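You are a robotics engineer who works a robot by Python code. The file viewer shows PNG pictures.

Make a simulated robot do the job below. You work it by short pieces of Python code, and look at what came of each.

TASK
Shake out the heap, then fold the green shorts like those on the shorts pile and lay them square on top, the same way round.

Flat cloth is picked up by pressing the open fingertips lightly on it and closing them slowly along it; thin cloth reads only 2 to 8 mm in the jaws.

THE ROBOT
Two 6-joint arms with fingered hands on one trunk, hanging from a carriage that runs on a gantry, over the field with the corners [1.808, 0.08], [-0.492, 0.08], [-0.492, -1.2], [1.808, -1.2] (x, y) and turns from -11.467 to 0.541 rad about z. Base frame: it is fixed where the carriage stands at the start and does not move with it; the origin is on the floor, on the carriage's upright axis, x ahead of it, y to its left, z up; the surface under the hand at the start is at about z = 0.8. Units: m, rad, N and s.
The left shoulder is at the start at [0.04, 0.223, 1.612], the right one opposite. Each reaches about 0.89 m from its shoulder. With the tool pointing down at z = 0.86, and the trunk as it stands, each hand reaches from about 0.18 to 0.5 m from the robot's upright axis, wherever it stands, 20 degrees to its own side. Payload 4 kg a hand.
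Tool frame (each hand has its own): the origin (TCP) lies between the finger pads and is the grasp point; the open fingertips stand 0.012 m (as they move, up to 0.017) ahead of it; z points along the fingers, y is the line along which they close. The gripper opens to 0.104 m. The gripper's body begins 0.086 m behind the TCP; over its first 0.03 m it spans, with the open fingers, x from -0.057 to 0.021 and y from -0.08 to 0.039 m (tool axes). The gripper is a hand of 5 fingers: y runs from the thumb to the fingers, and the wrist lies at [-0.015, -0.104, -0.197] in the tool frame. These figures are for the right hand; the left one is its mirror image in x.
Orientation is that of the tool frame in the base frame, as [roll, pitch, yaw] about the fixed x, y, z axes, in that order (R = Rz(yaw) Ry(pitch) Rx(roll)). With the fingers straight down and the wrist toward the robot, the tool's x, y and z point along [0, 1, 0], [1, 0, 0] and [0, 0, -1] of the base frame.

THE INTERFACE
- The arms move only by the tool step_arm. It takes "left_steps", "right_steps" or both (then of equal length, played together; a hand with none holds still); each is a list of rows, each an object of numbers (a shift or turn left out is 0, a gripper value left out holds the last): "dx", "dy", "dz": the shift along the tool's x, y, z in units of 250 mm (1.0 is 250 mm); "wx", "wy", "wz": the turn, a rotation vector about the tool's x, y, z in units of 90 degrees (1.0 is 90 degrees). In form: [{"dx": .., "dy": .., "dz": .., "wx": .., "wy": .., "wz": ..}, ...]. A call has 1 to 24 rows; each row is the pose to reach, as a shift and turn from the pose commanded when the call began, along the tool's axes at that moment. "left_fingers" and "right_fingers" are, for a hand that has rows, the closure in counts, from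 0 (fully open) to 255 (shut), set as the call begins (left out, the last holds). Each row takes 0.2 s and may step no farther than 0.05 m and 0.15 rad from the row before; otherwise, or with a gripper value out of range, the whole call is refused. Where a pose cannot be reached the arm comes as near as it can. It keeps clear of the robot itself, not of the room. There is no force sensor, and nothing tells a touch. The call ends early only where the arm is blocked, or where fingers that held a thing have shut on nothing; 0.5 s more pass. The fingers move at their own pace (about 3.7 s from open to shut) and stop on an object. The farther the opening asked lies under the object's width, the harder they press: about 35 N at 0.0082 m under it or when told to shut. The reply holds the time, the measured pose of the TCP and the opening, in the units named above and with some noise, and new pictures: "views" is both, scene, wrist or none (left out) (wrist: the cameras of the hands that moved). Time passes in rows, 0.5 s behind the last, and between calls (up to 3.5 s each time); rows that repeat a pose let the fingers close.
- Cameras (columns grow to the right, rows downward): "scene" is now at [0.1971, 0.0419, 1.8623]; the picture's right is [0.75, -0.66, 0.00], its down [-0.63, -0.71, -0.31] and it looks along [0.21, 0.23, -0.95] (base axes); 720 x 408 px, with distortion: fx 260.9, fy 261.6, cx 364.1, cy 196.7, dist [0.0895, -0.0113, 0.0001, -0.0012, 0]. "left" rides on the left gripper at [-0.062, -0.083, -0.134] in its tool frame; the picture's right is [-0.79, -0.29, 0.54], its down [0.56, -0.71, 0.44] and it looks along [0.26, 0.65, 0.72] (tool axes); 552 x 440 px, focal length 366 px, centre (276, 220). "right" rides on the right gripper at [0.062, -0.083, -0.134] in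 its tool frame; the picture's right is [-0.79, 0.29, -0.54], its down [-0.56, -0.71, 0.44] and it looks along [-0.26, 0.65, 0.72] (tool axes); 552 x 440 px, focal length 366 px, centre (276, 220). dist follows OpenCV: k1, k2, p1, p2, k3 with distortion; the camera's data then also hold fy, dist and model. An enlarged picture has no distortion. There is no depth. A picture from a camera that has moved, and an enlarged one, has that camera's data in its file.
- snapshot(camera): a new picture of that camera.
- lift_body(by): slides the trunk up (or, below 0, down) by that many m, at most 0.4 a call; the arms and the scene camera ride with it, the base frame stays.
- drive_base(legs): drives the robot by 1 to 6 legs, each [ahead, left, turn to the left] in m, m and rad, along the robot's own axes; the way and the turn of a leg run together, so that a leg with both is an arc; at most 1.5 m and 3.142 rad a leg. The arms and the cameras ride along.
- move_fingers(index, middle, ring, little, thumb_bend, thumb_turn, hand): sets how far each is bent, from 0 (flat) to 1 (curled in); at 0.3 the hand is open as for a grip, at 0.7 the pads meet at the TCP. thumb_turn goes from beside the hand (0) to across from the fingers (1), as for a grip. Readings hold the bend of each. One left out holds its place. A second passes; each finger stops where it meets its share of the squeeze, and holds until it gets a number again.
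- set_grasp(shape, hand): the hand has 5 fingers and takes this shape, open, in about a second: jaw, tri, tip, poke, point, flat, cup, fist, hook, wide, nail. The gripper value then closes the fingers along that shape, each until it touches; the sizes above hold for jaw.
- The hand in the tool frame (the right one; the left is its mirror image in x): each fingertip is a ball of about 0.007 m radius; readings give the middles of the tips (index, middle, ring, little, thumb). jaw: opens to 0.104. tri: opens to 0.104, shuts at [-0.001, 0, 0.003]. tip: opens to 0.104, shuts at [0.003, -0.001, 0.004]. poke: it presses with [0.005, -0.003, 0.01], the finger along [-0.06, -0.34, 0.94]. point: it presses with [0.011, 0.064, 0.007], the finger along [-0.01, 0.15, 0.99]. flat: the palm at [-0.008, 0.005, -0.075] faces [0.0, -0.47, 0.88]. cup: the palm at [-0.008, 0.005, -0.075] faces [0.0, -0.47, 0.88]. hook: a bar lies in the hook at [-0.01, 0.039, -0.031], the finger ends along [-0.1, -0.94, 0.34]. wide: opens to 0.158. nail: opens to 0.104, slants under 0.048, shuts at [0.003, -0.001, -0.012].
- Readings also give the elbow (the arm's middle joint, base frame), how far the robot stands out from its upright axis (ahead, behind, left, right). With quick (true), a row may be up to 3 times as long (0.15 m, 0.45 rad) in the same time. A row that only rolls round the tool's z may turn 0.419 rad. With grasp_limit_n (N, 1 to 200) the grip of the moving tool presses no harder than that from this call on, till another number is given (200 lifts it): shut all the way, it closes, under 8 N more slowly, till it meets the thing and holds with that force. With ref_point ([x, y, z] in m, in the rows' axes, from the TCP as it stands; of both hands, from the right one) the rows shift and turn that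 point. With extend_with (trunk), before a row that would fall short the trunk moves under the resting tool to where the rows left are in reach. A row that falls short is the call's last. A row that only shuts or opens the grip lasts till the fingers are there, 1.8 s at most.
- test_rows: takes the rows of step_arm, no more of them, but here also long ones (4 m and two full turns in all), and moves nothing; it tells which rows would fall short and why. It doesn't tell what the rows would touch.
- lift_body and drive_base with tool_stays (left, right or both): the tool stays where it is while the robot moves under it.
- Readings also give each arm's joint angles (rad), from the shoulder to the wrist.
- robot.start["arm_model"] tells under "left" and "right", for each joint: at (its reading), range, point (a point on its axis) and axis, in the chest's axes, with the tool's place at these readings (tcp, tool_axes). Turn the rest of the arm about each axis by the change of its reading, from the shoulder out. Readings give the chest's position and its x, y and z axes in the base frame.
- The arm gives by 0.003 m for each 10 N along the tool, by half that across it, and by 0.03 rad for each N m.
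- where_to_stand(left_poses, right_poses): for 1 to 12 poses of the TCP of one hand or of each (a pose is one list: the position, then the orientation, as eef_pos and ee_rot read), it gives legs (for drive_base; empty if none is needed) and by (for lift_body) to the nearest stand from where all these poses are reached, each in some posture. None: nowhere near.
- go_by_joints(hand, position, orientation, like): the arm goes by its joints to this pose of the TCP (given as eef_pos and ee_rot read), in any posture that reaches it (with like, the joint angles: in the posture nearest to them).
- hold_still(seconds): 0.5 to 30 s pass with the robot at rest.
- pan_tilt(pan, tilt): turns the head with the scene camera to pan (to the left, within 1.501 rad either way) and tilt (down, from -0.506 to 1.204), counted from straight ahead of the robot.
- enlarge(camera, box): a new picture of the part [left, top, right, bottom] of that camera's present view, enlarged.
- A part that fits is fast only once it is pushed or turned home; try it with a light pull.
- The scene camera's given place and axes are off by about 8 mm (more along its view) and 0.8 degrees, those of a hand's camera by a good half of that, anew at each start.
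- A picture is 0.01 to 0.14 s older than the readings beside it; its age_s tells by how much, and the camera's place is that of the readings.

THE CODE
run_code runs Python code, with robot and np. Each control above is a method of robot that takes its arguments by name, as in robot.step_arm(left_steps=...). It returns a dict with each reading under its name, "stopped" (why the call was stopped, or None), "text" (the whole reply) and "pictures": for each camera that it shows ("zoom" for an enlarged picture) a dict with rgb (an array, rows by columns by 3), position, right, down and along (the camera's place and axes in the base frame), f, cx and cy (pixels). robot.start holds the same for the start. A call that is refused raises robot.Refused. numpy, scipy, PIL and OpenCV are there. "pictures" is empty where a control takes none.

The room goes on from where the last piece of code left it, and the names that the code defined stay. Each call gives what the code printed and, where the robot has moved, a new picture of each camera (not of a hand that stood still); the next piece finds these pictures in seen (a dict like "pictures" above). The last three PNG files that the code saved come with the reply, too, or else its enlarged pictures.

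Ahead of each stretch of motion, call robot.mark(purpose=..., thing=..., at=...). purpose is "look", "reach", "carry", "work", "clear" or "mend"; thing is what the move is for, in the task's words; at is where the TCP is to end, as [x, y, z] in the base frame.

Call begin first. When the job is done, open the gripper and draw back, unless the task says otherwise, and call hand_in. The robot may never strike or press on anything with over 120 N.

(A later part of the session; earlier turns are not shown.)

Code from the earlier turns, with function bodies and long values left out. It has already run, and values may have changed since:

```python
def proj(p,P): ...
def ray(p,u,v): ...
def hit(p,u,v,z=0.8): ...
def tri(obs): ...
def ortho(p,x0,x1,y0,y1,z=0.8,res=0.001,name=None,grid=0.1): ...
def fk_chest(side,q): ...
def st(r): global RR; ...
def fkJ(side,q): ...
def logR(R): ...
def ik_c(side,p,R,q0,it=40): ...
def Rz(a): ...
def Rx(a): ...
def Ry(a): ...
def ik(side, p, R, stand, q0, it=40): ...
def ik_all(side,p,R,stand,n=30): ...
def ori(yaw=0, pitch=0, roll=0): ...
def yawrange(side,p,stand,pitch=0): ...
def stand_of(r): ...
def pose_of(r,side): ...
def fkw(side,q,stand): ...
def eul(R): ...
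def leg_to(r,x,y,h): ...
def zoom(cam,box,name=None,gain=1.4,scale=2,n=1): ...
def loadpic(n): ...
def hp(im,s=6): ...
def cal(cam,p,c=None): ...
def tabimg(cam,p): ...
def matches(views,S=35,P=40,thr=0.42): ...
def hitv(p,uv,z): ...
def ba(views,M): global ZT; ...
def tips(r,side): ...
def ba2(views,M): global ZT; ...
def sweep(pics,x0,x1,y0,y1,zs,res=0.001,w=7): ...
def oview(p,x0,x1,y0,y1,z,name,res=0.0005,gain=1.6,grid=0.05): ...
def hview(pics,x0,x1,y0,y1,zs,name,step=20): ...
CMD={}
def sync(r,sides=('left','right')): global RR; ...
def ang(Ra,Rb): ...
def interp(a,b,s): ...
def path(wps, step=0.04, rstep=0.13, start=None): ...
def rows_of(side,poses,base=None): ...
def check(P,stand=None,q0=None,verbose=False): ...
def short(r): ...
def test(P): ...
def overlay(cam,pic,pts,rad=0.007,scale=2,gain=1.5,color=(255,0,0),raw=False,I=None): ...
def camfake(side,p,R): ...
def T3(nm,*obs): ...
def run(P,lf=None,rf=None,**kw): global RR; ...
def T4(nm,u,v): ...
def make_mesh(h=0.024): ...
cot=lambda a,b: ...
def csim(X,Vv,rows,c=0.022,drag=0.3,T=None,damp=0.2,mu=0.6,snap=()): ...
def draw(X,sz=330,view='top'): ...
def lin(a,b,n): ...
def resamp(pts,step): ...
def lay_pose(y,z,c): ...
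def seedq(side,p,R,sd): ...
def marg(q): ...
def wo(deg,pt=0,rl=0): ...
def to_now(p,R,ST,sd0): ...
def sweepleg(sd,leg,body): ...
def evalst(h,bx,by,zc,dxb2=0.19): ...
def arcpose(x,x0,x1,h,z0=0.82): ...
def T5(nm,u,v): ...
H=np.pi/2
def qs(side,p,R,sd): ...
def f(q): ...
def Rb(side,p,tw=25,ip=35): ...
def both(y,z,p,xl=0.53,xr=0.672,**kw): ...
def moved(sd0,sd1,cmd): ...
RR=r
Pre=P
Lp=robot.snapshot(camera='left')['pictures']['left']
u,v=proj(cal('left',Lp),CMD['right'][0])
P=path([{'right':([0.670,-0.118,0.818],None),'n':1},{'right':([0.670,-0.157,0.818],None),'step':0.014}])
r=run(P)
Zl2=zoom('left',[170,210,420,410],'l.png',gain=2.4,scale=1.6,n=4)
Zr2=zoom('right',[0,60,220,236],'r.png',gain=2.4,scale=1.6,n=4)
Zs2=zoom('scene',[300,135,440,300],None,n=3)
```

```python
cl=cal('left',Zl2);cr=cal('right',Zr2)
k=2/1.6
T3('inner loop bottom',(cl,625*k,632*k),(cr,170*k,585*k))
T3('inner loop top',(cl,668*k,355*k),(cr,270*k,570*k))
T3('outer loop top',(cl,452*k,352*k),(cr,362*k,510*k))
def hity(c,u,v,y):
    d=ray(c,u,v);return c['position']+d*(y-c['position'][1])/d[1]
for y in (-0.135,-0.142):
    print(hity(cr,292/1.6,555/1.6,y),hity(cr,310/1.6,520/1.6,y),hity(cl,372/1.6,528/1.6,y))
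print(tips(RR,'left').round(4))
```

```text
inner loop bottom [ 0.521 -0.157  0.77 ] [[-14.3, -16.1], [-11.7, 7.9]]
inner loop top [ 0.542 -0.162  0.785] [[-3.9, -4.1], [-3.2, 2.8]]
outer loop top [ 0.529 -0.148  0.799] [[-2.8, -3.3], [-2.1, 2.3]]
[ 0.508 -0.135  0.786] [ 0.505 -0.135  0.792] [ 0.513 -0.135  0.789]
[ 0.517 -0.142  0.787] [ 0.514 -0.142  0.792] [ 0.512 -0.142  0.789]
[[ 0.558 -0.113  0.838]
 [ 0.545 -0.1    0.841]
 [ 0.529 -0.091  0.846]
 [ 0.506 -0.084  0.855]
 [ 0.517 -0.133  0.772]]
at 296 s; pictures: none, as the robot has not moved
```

```python
robot.mark(purpose='reach',thing='green shorts, waistband at the centre fold',at=[0.536,-0.117,0.815])
r=run(path([{'left':([0.536,-0.117,0.815],None),'n':1}]),lf=255)
r=run(path([{'left':CMD['left'],'n':1}]),lf=255)
print(tips(r,'left').round(4))
Zl2=zoom('left',[170,210,420,410],'l.png',gain=2.4,scale=1.6,n=4)
Zr2=zoom('right',[0,90,220,266],'r.png',gain=2.4,scale=1.6,n=4)
Zs2=zoom('scene',[300,135,440,300],None,n=3)
oview(cal('scene',Zs2),0.42,0.88,-0.22,0.38,0.81,'o.png',res=0.0006)
```

```text
t 296.7 stopped None | L [0.5355, -0.1176, 0.8147] 0.0546 | R [0.6698, -0.1566, 0.818] 0.0 | chest [0.6007, -0.413, 1.4598]
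t 297.5 stopped None | L [0.5355, -0.1175, 0.8148] 0.0296 | R [0.6698, -0.1567, 0.818] 0.0 | chest [0.6008, -0.4131, 1.4598]
[[ 0.551 -0.113  0.828]
 [ 0.539 -0.102  0.831]
 [ 0.523 -0.093  0.836]
 [ 0.501 -0.088  0.843]
 [ 0.526 -0.124  0.791]]
at 299 s; pictures: scene, left, l.png, r.png, o.png
```

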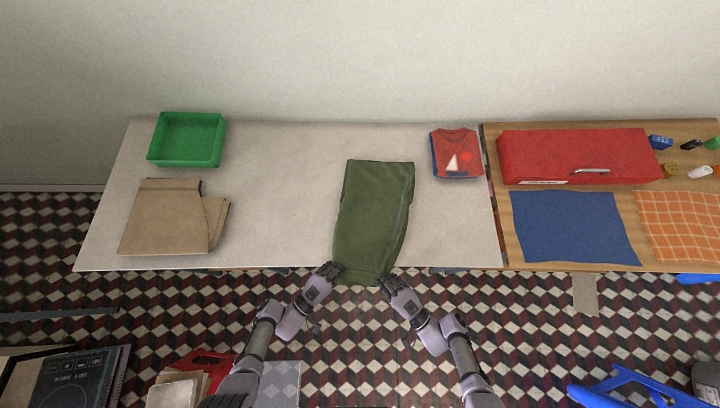

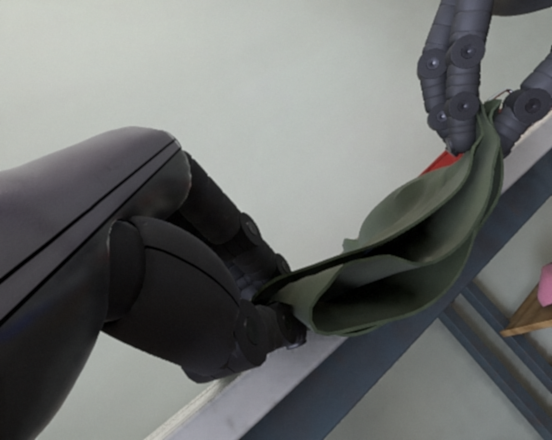

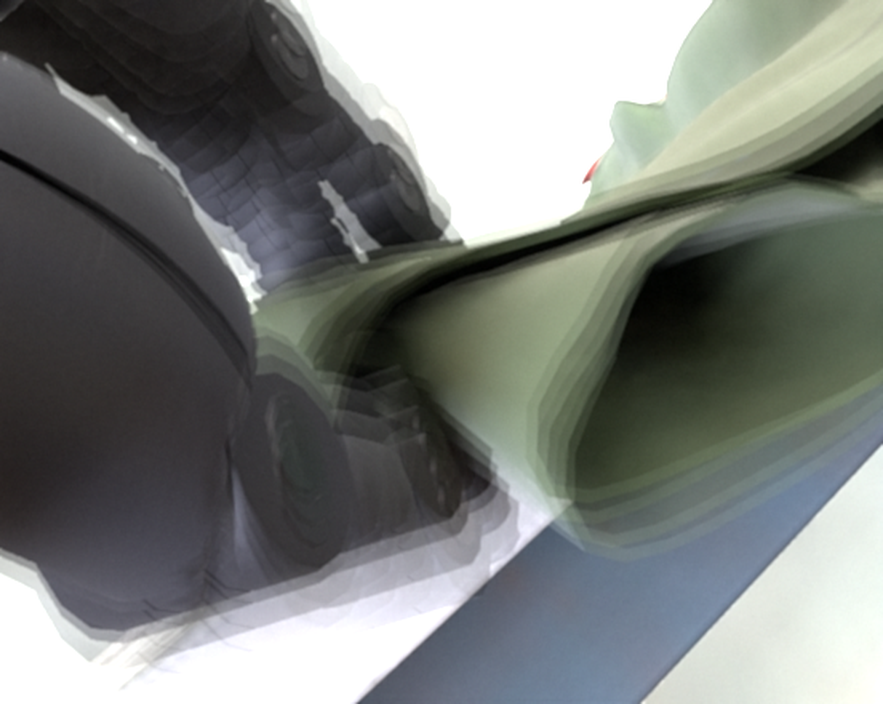

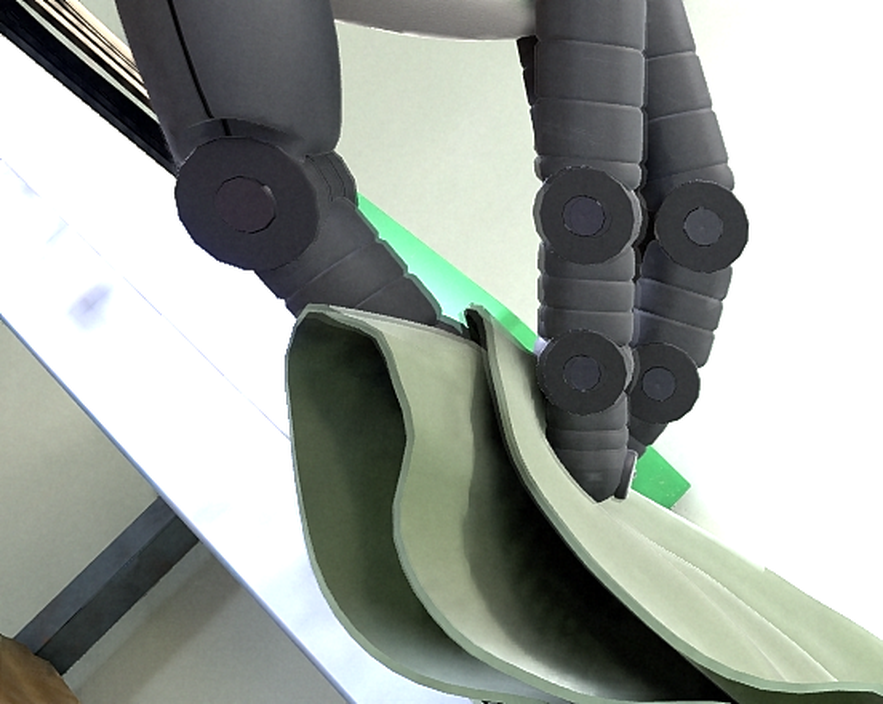

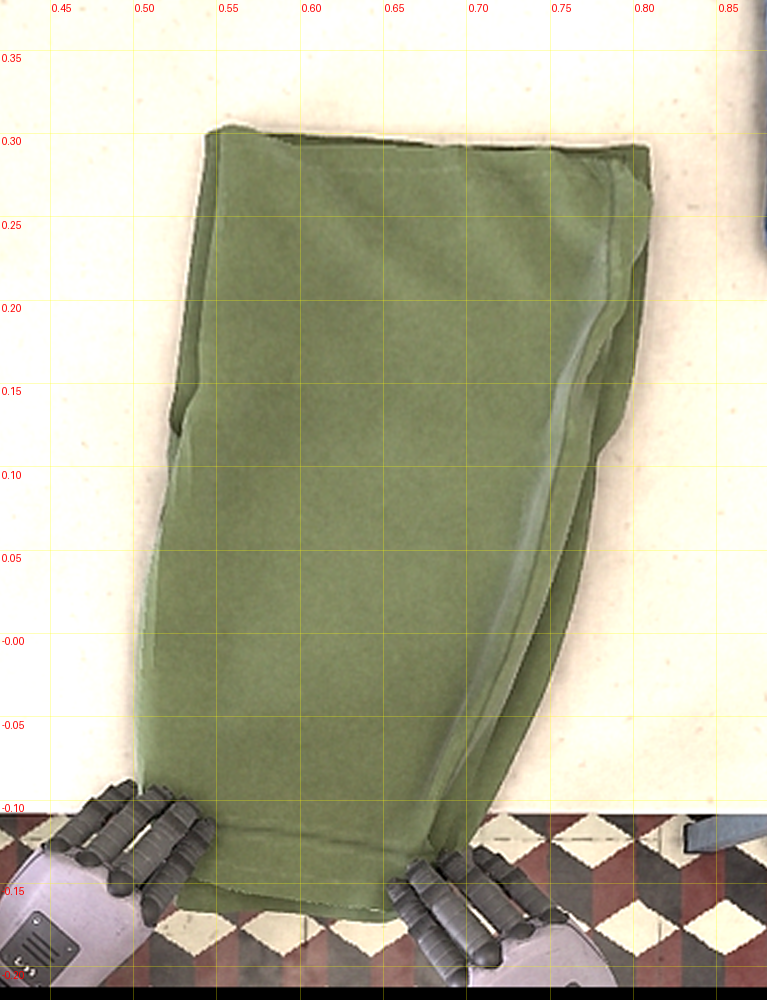

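```python
r0=robot.snapshot(camera='left');print({k:r0[k] for k in r0 if 'width' in k})
Zl2=zoom('left',[200,230,400,390],'l.png',gain=2.8,scale=1.6,n=4)
Zr2=zoom('right',[0,90,220,266],'r.png',gain=2.4,scale=1.6,n=4)
```

```text
{}
at 299 s; pictures: l.png, r.png
```

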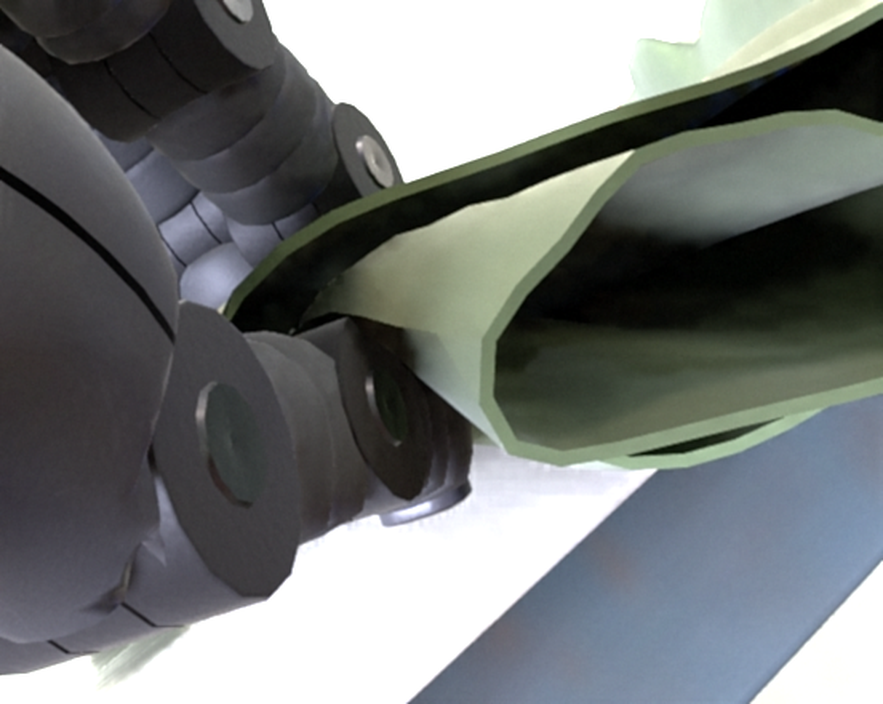

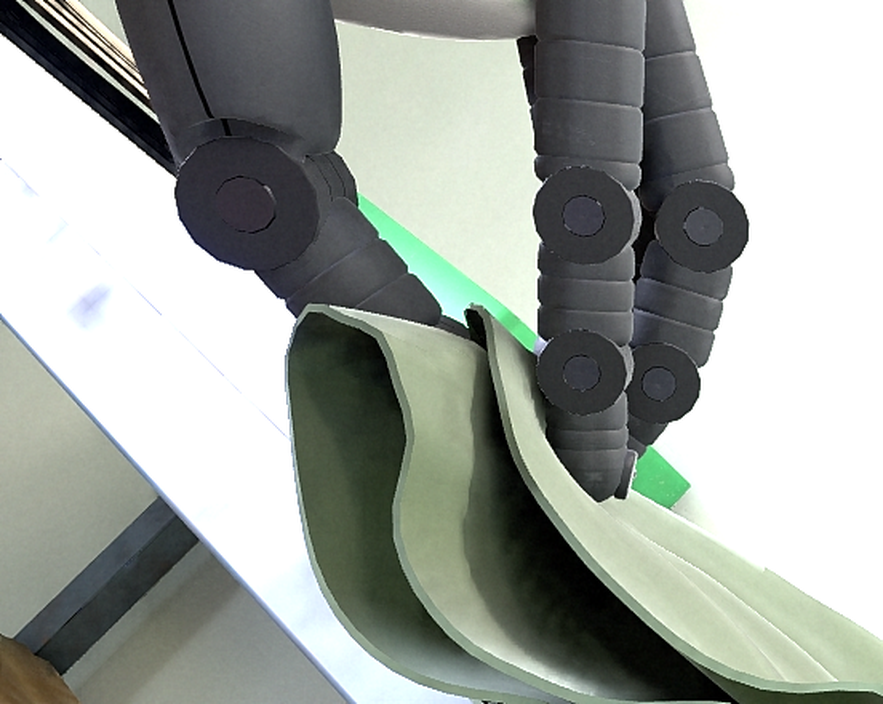

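```python
def two(l,r_,p,**kw):
    d={'left':(l,Rb('left',p)),'right':(r_,Rb('right',p))};d.update(kw);return d
P=path([two([0.534,-0.097,0.85],[0.670,-0.128,0.872],55),two([0.532,-0.033,0.93],[0.671,-0.025,0.966],15)],step=0.03,rstep=0.1)
q=check(P)
sd2=(0.620,-0.133,1.46,H);C3=moved(stand_of(RR),sd2,{s:P[s][-1] for s in P})
P2=path([two([0.553,0.285,0.885],[0.691,0.305,0.91],0),two([0.555,0.322,0.838],[0.692,0.350,0.838],-18)],start=C3);check(P2,stand=sd2,q0=q)
test(P)
```

```text
left 10 rows; bad [] maxjump 0.29 margin 0.06 end [-0.241 -0.133  0.     1.89   0.746 -1.117 -0.559]
right 10 rows; bad [] maxjump 0.31 margin 0.04 end [-0.225 -0.15   0.     1.987  0.698 -1.203 -0.482]
left 6 rows; bad [] maxjump 0.24 margin 0.06 end [ 0.332 -0.083  0.     0.984  0.701 -1.222 -0.298]
right 6 rows; bad [] maxjump 0.37 margin 0.06 end [ 0.463 -0.064  0.     0.782  0.742 -1.171 -0.353]
every row is in reach
left fingertips at the last pose, as now bent (base frame): [[0.539, -0.034, 0.93], [0.528, -0.026, 0.923], [0.513, -0.02, 0.918], [0.494, -0.011, 0.921], [0.528, -0.044, 0.925]]
right fingertips at the last pose, as now bent (base frame): [[0.66, -0.021, 0.967], [0.672, -0.014, 0.958], [0.689, -0.012, 0.953], [0.709, -0.003, 0.957], [0.674, -0.032, 0.961]]
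at 299 s; pictures: scene
```

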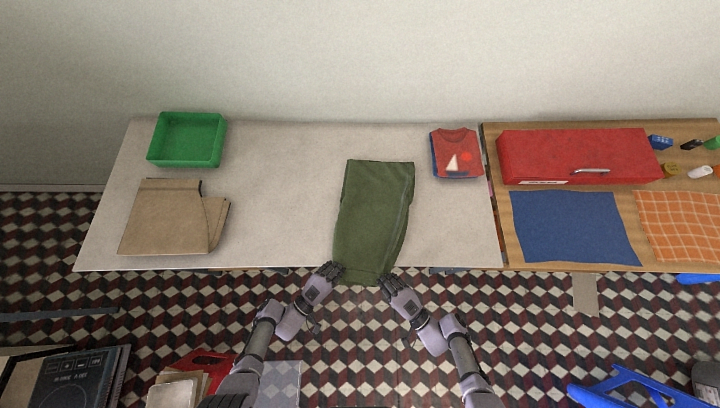

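```python
robot.mark(purpose='work',thing='green shorts, waist folded over the legs',at=[0.692,0.350,0.838])
r=run(P)
Zs2=zoom('scene',[300,135,440,300],'z.png',gain=1.6,scale=1.5,n=3)
oview(cal('scene',Zs2),0.42,0.88,-0.22,0.38,0.81,'o.png',res=0.0006)
```

```text
t 301.7 stopped None | L [0.5316, -0.0327, 0.9301] 0.0 | R [0.6708, -0.0255, 0.9655] 0.0 | chest [0.6006, -0.4132, 1.4598]
at 303 s; pictures: scene, right, left, z.png, o.png
```

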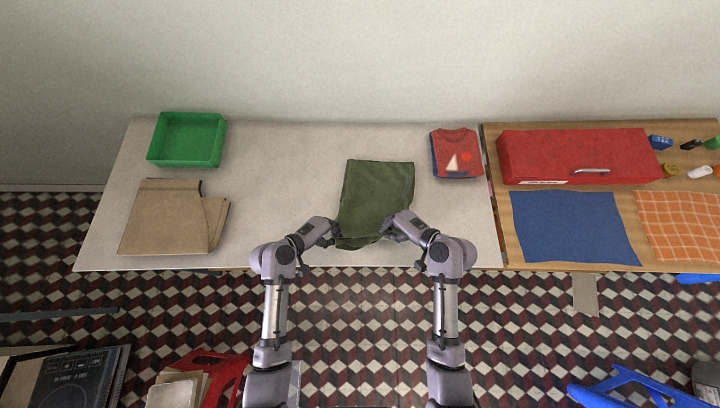

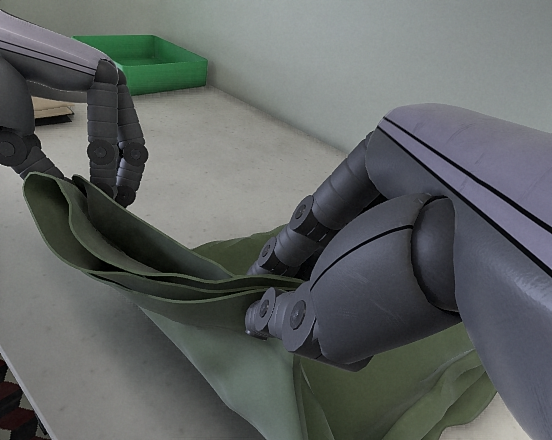

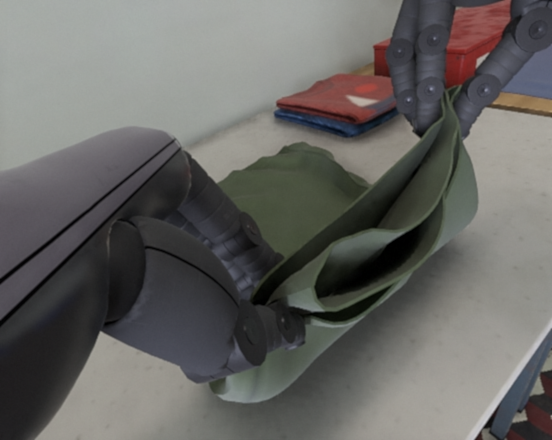

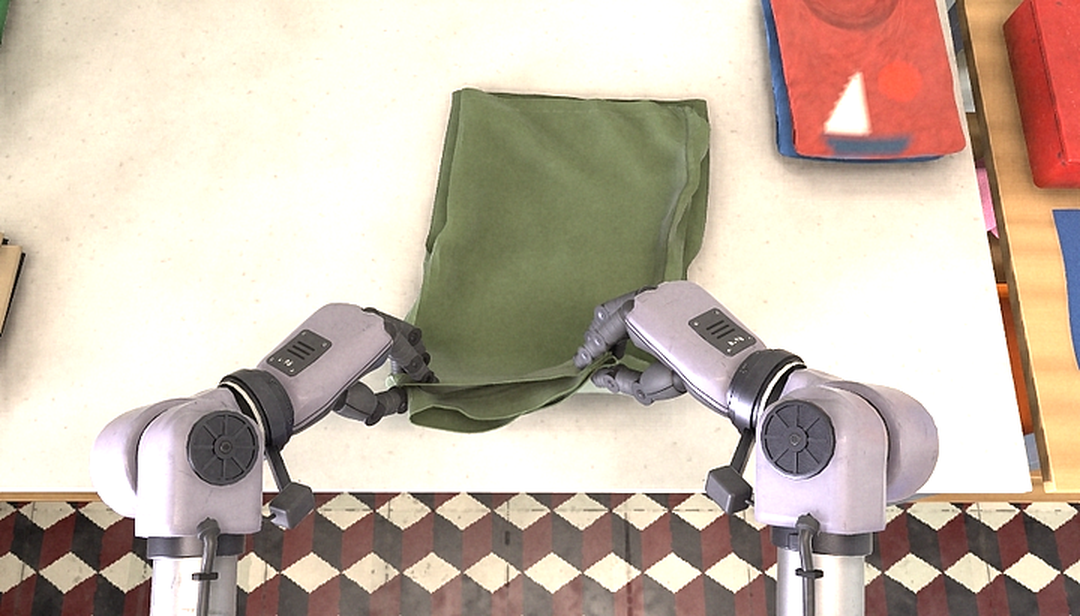

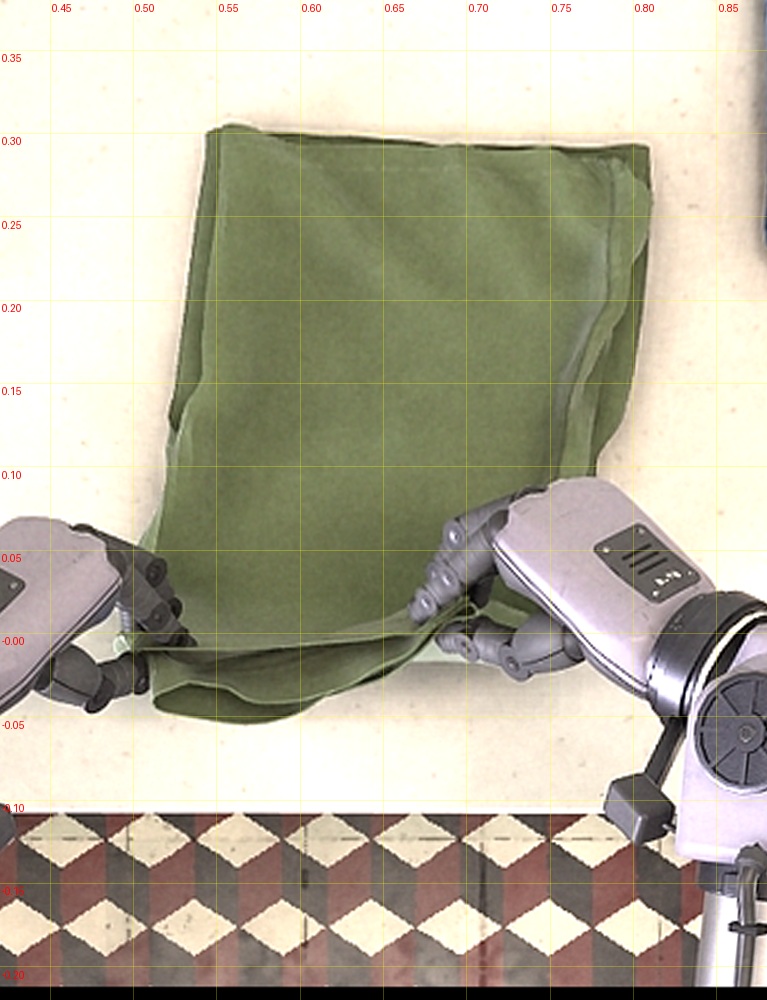

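```python
r=robot.drive_base(legs=[leg_to(RR,0.620,-0.133,H)]);RR=r;sync(r);short(r);print(stand_of(r))
Zs2=zoom('scene',[290,205,450,330],'z.png',gain=1.6,scale=1.5,n=3)
oview(cal('scene',Zs2),0.42,0.88,0.0,0.48,0.81,'o.png',res=0.0006)
```

```text
t 304.8 stopped None | L [0.5498, 0.2383, 0.9299] 0.0 | R [0.6893, 0.2462, 0.9657] 0.0 | chest [0.6194, -0.1419, 1.4598]
(0.6194, -0.1419, 1.4598, np.float64(1.572296325669898))
at 305 s; pictures: scene, right, left, z.png, o.png
```

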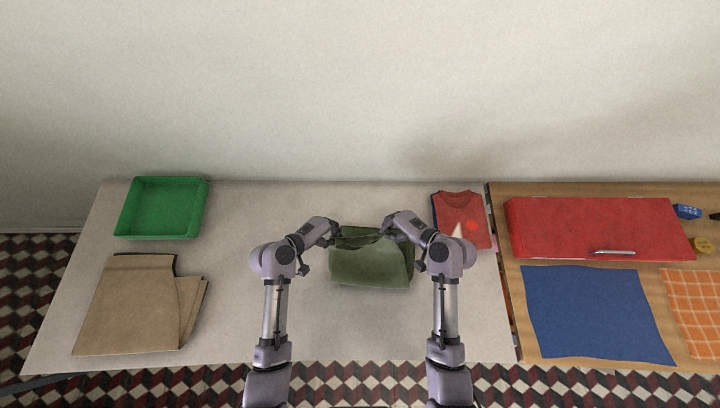

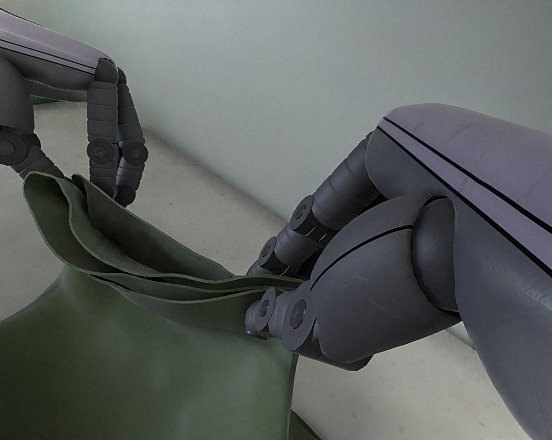

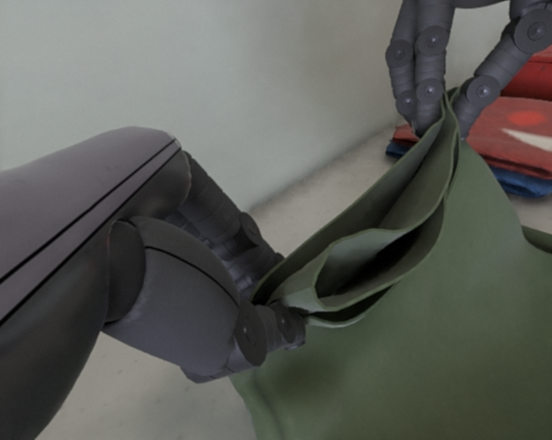

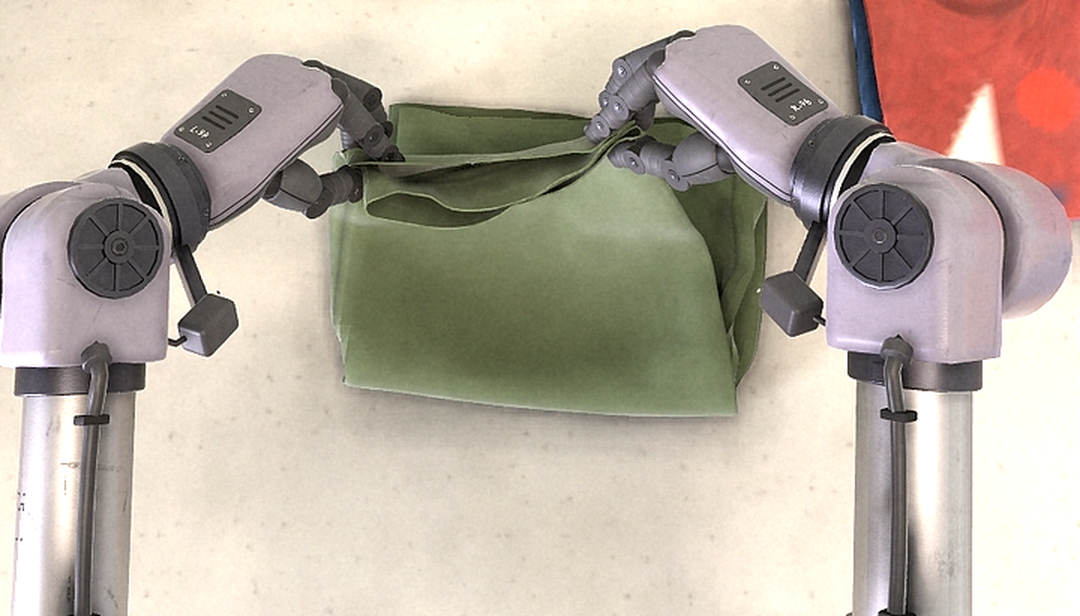

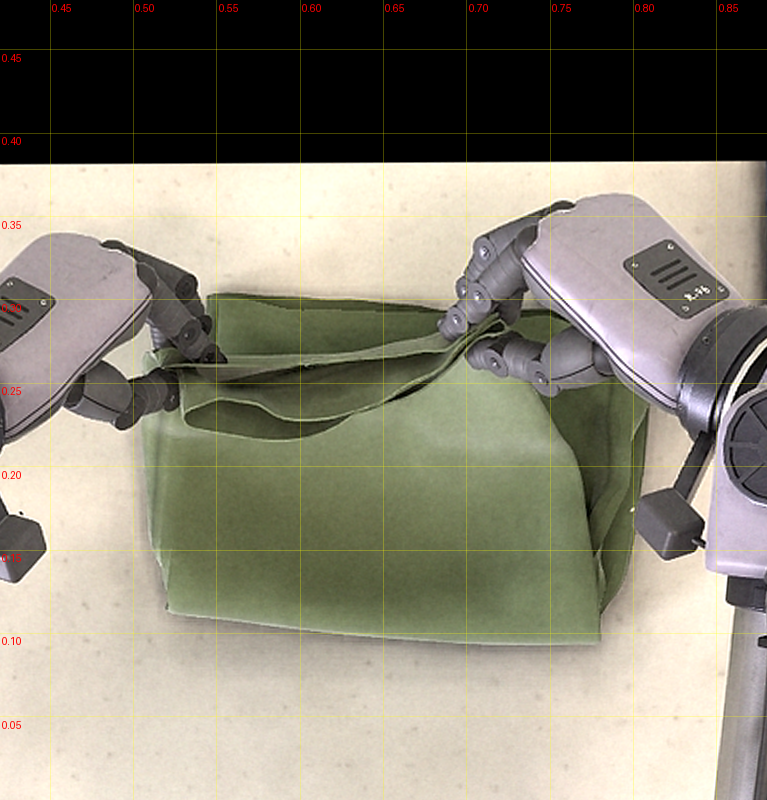

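```python
P2=path([two([0.553,0.288,0.885],[0.691,0.305,0.905],-2),two([0.555,0.322,0.838],[0.693,0.346,0.838],-20)],step=0.028,rstep=0.1);check(P2)
r=run(P2)
Zs2=zoom('scene',[290,185,450,310],'z.png',gain=1.6,scale=1.5,n=3)
oview(cal('scene',Zs2),0.42,0.88,0.03,0.48,0.82,'o.png',res=0.0006)
print(tips(r,'left').round(3),tips(r,'right').round(3))
```

```text
left 8 rows; bad [] maxjump 0.21 margin 0.06 end [ 0.397 -0.082  0.     0.884  0.705 -1.218 -0.295]
right 8 rows; bad [] maxjump 0.32 margin 0.05 end [ 0.524 -0.058  0.     0.678  0.753 -1.164 -0.359]
t 307.1 stopped None | L [0.5556, 0.3214, 0.838] 0.0 | R [0.6933, 0.3456, 0.8382] 0.0 | chest [0.6195, -0.1419, 1.4598]
[[0.564 0.32  0.839]
 [0.551 0.322 0.829]
 [0.536 0.325 0.82 ]
 [0.518 0.334 0.817]
 [0.551 0.309 0.84 ]] [[0.684 0.347 0.837]
 [0.694 0.349 0.825]
 [0.713 0.349 0.82 ]
 [0.731 0.358 0.818]
 [0.699 0.336 0.837]]
at 308 s; pictures: scene, right, left, z.png, o.png
```

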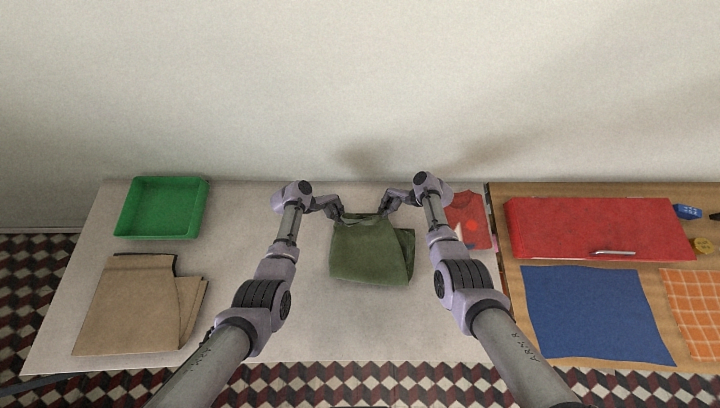

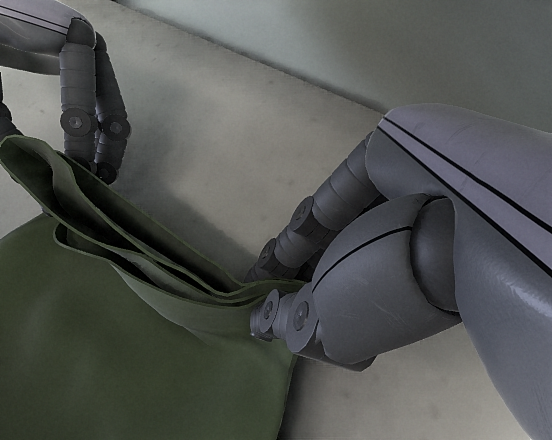

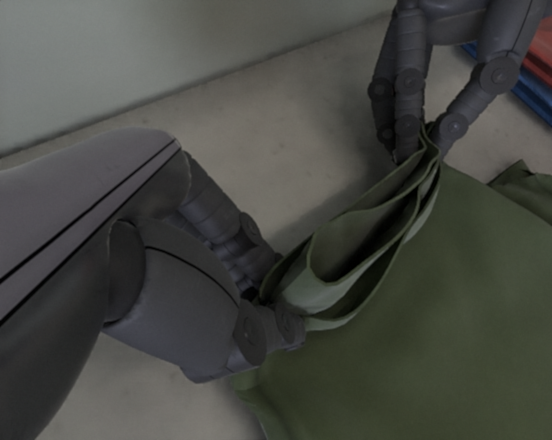

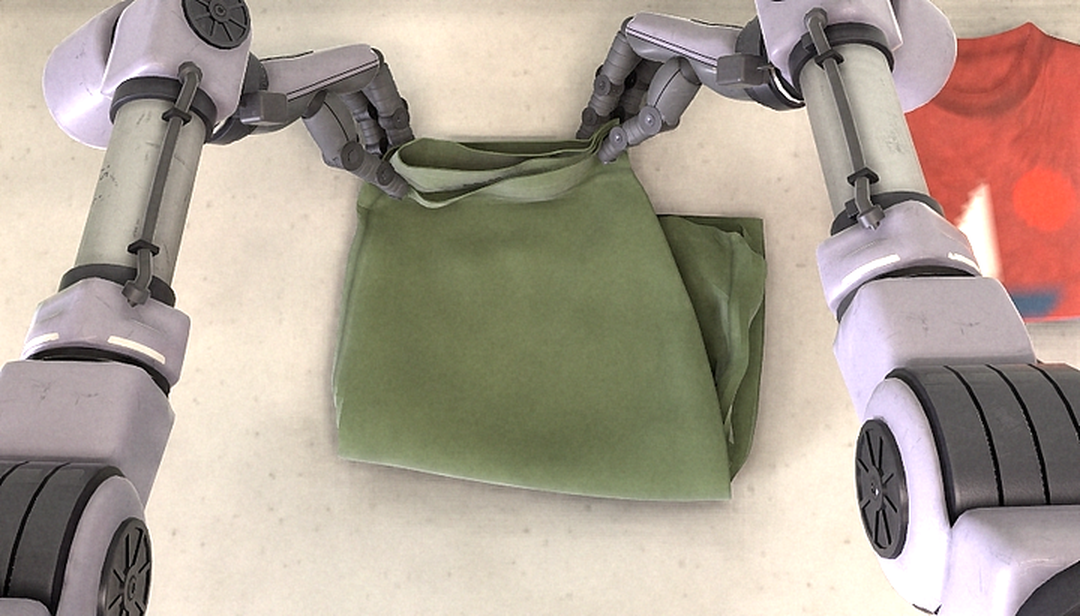

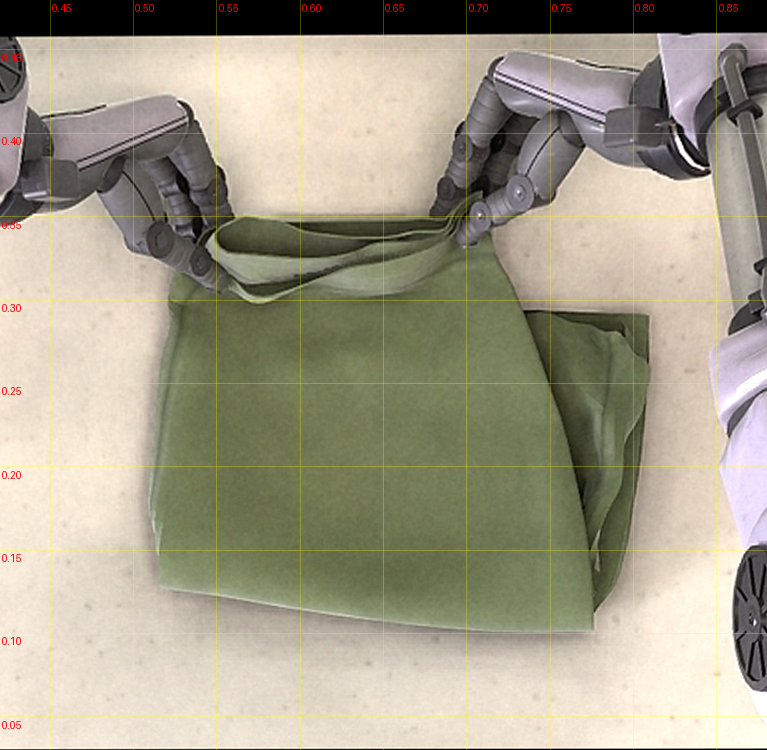

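```python
robot.mark(purpose='clear',thing='green shorts, waistband',at=[0.73,0.37,0.88])
r=run(path([{'left':CMD['left'],'right':CMD['right'],'n':1}]),lf=150,rf=150)
Zs2=zoom('scene',[310,185,420,250],'z.png',gain=1.8,scale=1.5,n=3)
print(tips(r,'left').round(3),tips(r,'right').round(3))
```

```text
t 309.1 stopped None | L [0.5548, 0.3231, 0.8391] 0.0425 | R [0.6935, 0.3478, 0.8397] 0.044 | chest [0.6195, -0.1417, 1.46]
[[0.575 0.345 0.833]
 [0.561 0.346 0.821]
 [0.546 0.351 0.812]
 [0.524 0.36  0.807]
 [0.543 0.295 0.846]] [[0.673 0.369 0.834]
 [0.687 0.372 0.822]
 [0.701 0.376 0.813]
 [0.725 0.384 0.808]
 [0.705 0.32  0.848]]
at 309 s; pictures: scene, right, left, z.png
```

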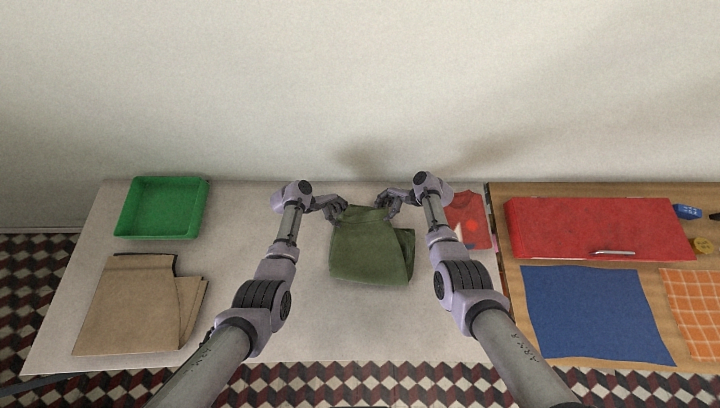

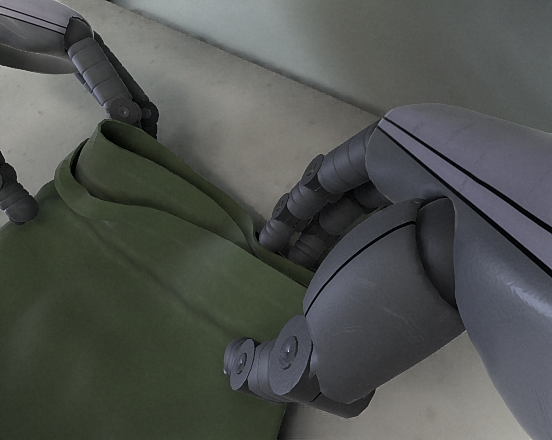

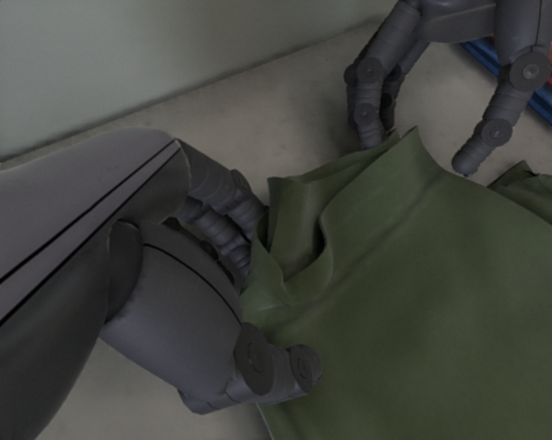

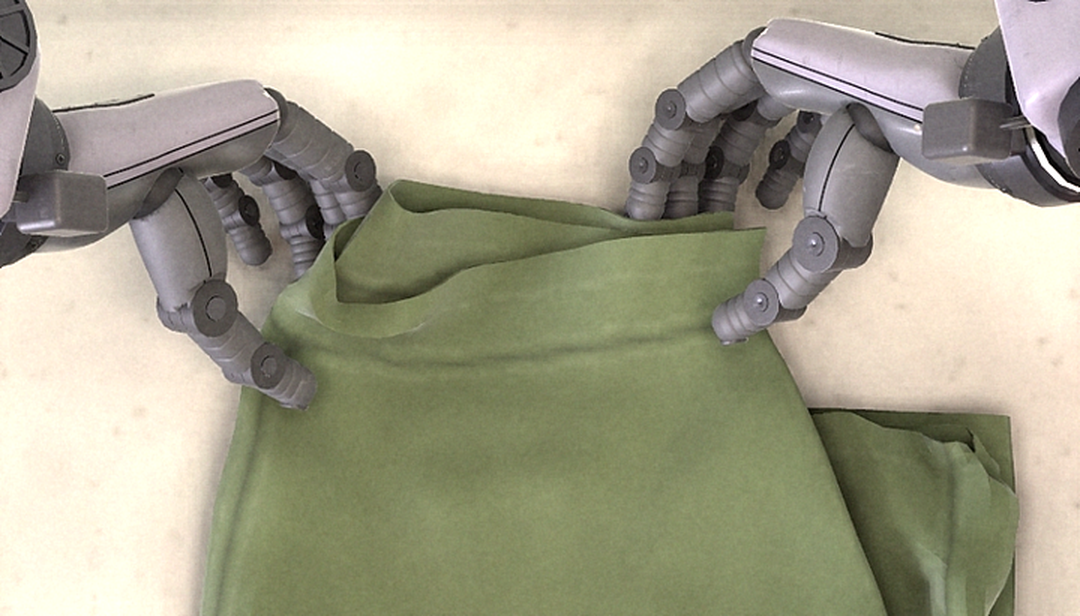

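```python
P=path([two([0.550,0.358,0.845],[0.715,0.366,0.850],-18,n=2),two([0.520,0.368,0.875],[0.745,0.370,0.880],-10,n=2),
        {'left':([0.43,0.27,0.93],ori(-25,10,-20)),'right':([0.84,0.27,0.94],ori(25,10,20))}]);check(P)
r=run(P)
Zs2=zoom('scene',[305,190,435,300],'z.png',gain=1.6,scale=1.5,n=4)
oview(cal('scene',Zs2),0.45,0.86,0.05,0.42,0.82,'o.png',res=0.0005)
```

```text
left 8 rows; bad [] maxjump 0.30 margin 0.12 end [-0.183  0.168  0.     1.874  0.814 -1.059 -0.436]
right 8 rows; bad [] maxjump 0.31 margin 0.15 end [-0.195  0.288  0.     1.889  0.908 -1.031 -0.4  ]
t 311.9 stopped None | L [0.4306, 0.2688, 0.93] 0.0428 | R [0.8401, 0.2691, 0.9395] 0.0444 | chest [0.6194, -0.1418, 1.4598]
at 312 s; pictures: scene, right, left, z.png, o.png
```

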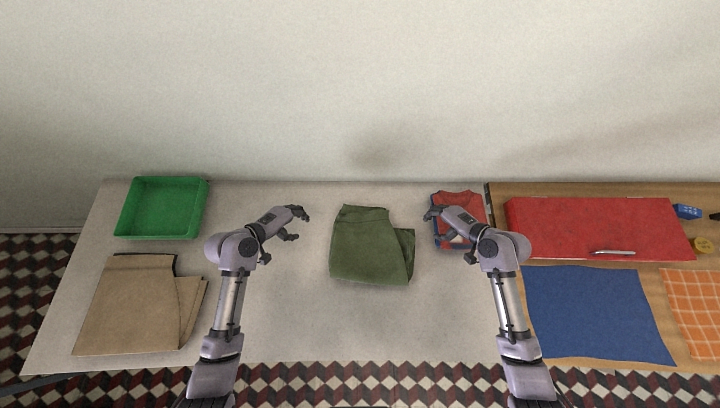

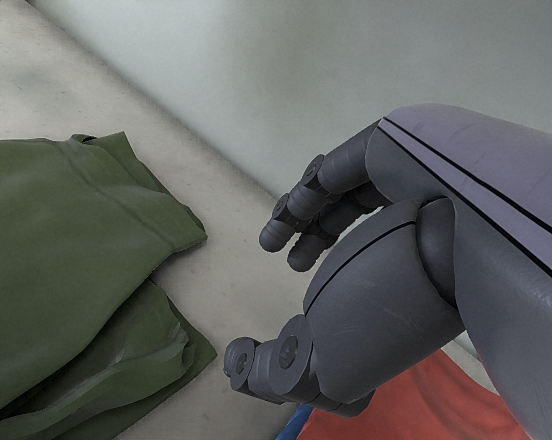

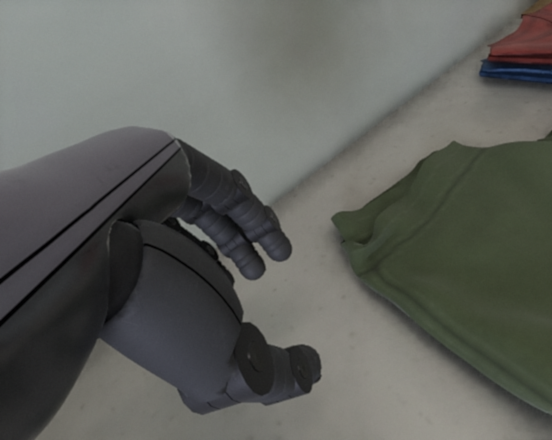

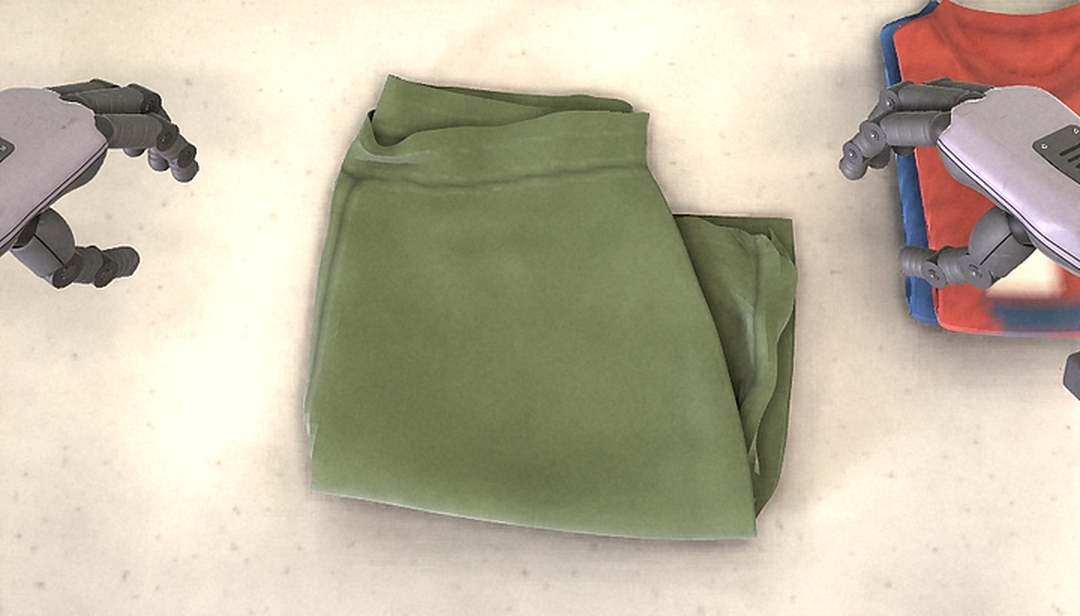

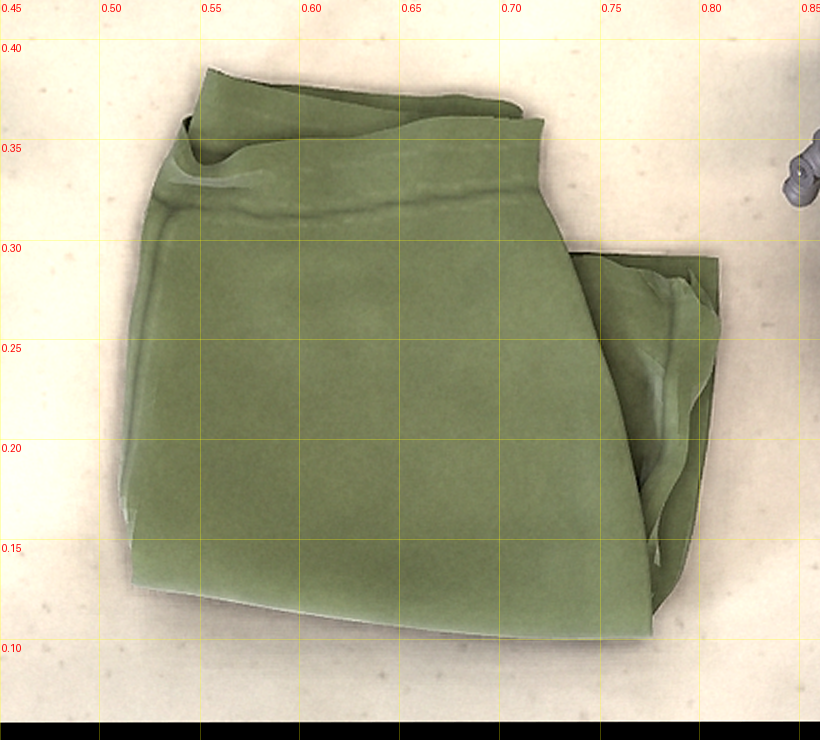

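```python
Zfold=Zs2
for cz,z,ah,pts_ in [(1.46,0.815,0.27,(20,)),(1.46,0.815,0.35,(20,)),(1.46,0.95,0.38,(10,)),(1.46,1.0,0.42,(0,10)),(1.46,1.1,0.5,(0,10)),(1.53,1.1,0.5,(0,10)),(1.53,0.85,0.25,(20,30)),(1.53,0.97,0.37,(10,20))]:
  for pt in pts_:
    print('chest',cz,'z',z,'ahead',ah,'pitch',pt)
    for yw,rl in ((30,0),(45,0),(30,10),(40,10),(20,20),(30,20)):
        print('   ',yw,rl,f(qs('right',[0.105,ah,z],ori(yw,pt,rl),(0,0,cz,H))))
```

```text
chest 1.46 z 0.815 ahead 0.27 pitch 20
    30 0 [-0.58, -0.16, 1.77, 0.93, -0.53, -1.34]
    45 0 [-0.51, -0.06, 1.75, 1.02, -0.75, -1.44]
    30 10 [-0.53, -0.07, 1.74, 1.04, -0.66, -1.23]
    40 10 [-0.47, -0.01, 1.72, 1.09, -0.81, -1.3]
    20 20 [-0.52, -0.03, 1.71, 1.18, -0.62, -1.13]
    30 20 [-0.46, 0.02, 1.68, 1.2, -0.77, -1.18]
chest 1.46 z 0.815 ahead 0.35 pitch 20
    30 0 [-0.38, -0.17, 1.65, 0.79, -0.56, -1.18]
    45 0 [-0.3, -0.07, 1.62, 0.94, -0.78, -1.34]
    30 10 [-0.32, -0.07, 1.62, 0.95, -0.69, -1.12]
    40 10 [-0.26, -0.02, 1.58, 1.02, -0.84, -1.22]
    20 20 [-0.32, -0.04, 1.59, 1.07, -0.65, -1.01]
    30 20 [-0.26, 0.01, 1.54, 1.13, -0.8, -1.09]
chest 1.46 z 0.95 ahead 0.38 pitch 10
    30 0 None
    45 0 None
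    30 10 None
    40 10 [-0.22, -0.18, 2.01, 0.51, -1.3, -0.75]
    20 20 None
    30 20 [-0.23, -0.11, 2.0, 0.6, -1.23, -0.54]
chest 1.46 z 1.0 ahead 0.42 pitch 0
    30 0 None
    45 0 None
    30 10 None
    40 10 None
    20 20 None
    30 20 None
chest 1.46 z 1.0 ahead 0.42 pitch 10
    30 0 None
    45 0 None
    30 10 None
    40 10 [-0.09, -0.19, 2.05, 0.47, -1.43, -0.66]
    20 20 None
    30 20 [-0.11, -0.13, 2.04, 0.56, -1.37, -0.44]
chest 1.46 z 1.1 ahead 0.5 pitch 0
    30 0 None
    45 0 None
    30 10 None
    40 10 None
    20 20 None
    30 20 [0.3, -0.18, 1.93, 0.39, -1.75, -0.22]
chest 1.46 z 1.1 ahead 0.5 pitch 10
    30 0 None
    45 0 None
    30 10 None
    40 10 [0.23, -0.18, 2.0, 0.44, -1.65, -0.49]
    20 20 None
    30 20 [0.2, -0.13, 2.01, 0.53, -1.59, -0.26]
chest 1.53 z 1.1 ahead 0.5 pitch 0
    30 0 None
    45 0 None
    30 10 None
    40 10 None
    20 20 None
    30 20 [0.23, -0.16, 1.79, 0.41, -1.56, -0.31]
chest 1.53 z 1.1 ahead 0.5 pitch 10
    30 0 None
    45 0 None
    30 10 None
    40 10 [0.15, -0.16, 1.87, 0.47, -1.46, -0.59]
    20 20 [0.08, -0.18, 1.91, 0.4, -1.32, -0.27]
    30 20 [0.14, -0.11, 1.86, 0.56, -1.4, -0.37]
chest 1.53 z 0.85 ahead 0.25 pitch 20
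    30 0 [-0.56, -0.12, 1.64, 1.14, -0.46, -1.53]
    45 0 [-0.49, -0.04, 1.62, 1.16, -0.69, -1.6]
    30 10 [-0.51, -0.04, 1.61, 1.22, -0.6, -1.41]
    40 10 [-0.46, 0.01, 1.58, 1.21, -0.76, -1.45]
    20 20 [-0.5, 0.0, 1.56, 1.37, -0.58, -1.33]
    30 20 [-0.44, 0.04, 1.53, 1.34, -0.74, -1.35]
chest 1.53 z 0.85 ahead 0.25 pitch 30
    30 0 [-0.53, 0.02, 1.5, 1.86, -0.5, -2.11]
    45 0 [-0.47, 0.07, 1.48, 1.65, -0.71, -1.96]
    30 10 [-0.48, 0.07, 1.47, 1.78, -0.63, -1.88]
    40 10 [-0.43, 0.09, 1.44, 1.66, -0.78, -1.82]
    20 20 [-0.47, 0.09, 1.4, 1.94, -0.64, -1.84]
    30 20 [-0.41, 0.11, 1.38, 1.79, -0.78, -1.75]
chest 1.53 z 0.97 ahead 0.37 pitch 10
    30 0 None
    45 0 None
    30 10 None
    40 10 [-0.24, -0.15, 1.88, 0.57, -1.16, -0.83]
    20 20 [-0.31, -0.16, 1.89, 0.54, -0.98, -0.53]
    30 20 [-0.25, -0.09, 1.86, 0.66, -1.1, -0.63]
chest 1.53 z 0.97 ahead 0.37 pitch 20
    30 0 None
    45 0 [-0.33, -0.12, 1.91, 0.74, -0.96, -1.11]
    30 10 [-0.36, -0.13, 1.9, 0.71, -0.87, -0.87]
    40 10 [-0.3, -0.05, 1.87, 0.83, -1.0, -0.96]
    20 20 [-0.37, -0.1, 1.88, 0.79, -0.81, -0.71]
    30 20 [-0.3, -0.02, 1.85, 0.92, -0.94, -0.8]
at 312 s; pictures: none, as the robot has not moved
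```

```python
RG={'left':ori(-38,16,-10),'right':ori(27,16,10)}
FM={'left':np.array([0.560,0.154]),'right':np.array([0.742,0.135])}
def gp(side,w,dz=0,z0=0.8095):
    R=RG[side];s=1 if side=='right' else -1
    fo=R@np.array([-0.002*s,w/2+0.007,0.004]);th=R@np.array([0,-(w/2+0.008),0.003])
    wz=max(w,0.012);thz=(R@np.array([0,-(wz/2+0.008),0.003]))[2]
    return np.r_[FM[side]-fo[:2],z0-thz+dz]
for s in RG:print(s,gp(s,0.05),gp(s,0.0))
P=path([{s:(gp(s,0.05,0.045),RG[s]) for s in RG}],step=0.04);q=check(P)
Pc=path([{s:(gp(s,0.05),RG[s]) for s in RG},{s:(gp(s,0.0),RG[s]) for s in RG}],start={s:P[s][-1] for s in P});check(Pc,q0=q)
robot.mark(purpose='reach',thing='green shorts, cross fold',at=gp('right',0).tolist())
r=run(P,lf=132,rf=132)
Zs2=zoom('scene',[305,230,435,310],'z.png',gain=1.6,scale=1.5,n=3)
```

```text
left [0.541 0.128 0.821] [0.556 0.147 0.816]
right [0.755 0.106 0.821] [0.744 0.127 0.816]
left 5 rows; bad [] maxjump 0.16 margin 0.00 end [-0.539 -0.19   0.     1.938  0.744 -0.935 -1.091]
right 5 rows; bad [] maxjump 0.16 margin 0.13 end [-0.663 -0.057  0.     1.996  0.82  -0.714 -0.953]
left 3 rows; bad [] maxjump 0.09 margin 0.00 end [-0.427 -0.186  0.     1.706  0.802 -0.832 -1.182]
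right 3 rows; bad [] maxjump 0.09 margin 0.12 end [-0.539 -0.066  0.     1.777  0.895 -0.648 -1.064]
t 313.4 stopped None | L [0.5377, 0.1326, 0.8682] 0.049 | R [0.7555, 0.1057, 0.8664] 0.0495 | chest [0.6194, -0.1412, 1.4598]
!! None ["left hand out of reach, approached as far as the arm can: row 5 (row 5: the arm would meet the robot's body; short by 0.007 m and 0.017 rad)"]
Traceback (most recent call last):
  File "code130", line 12, in <module>
    r=run(P,lf=132,rf=132)
  File "code41", line 12, in run
    sync(r);print('!!',r['stopped'],bad);raise RuntimeError('move ended early')
                                         ^^^^^^^^^^^^^^^^^^^^^^^^^^^^^^^^^^^^^^
RuntimeError: move ended early
at 313 s; pictures: scene, right, left
```

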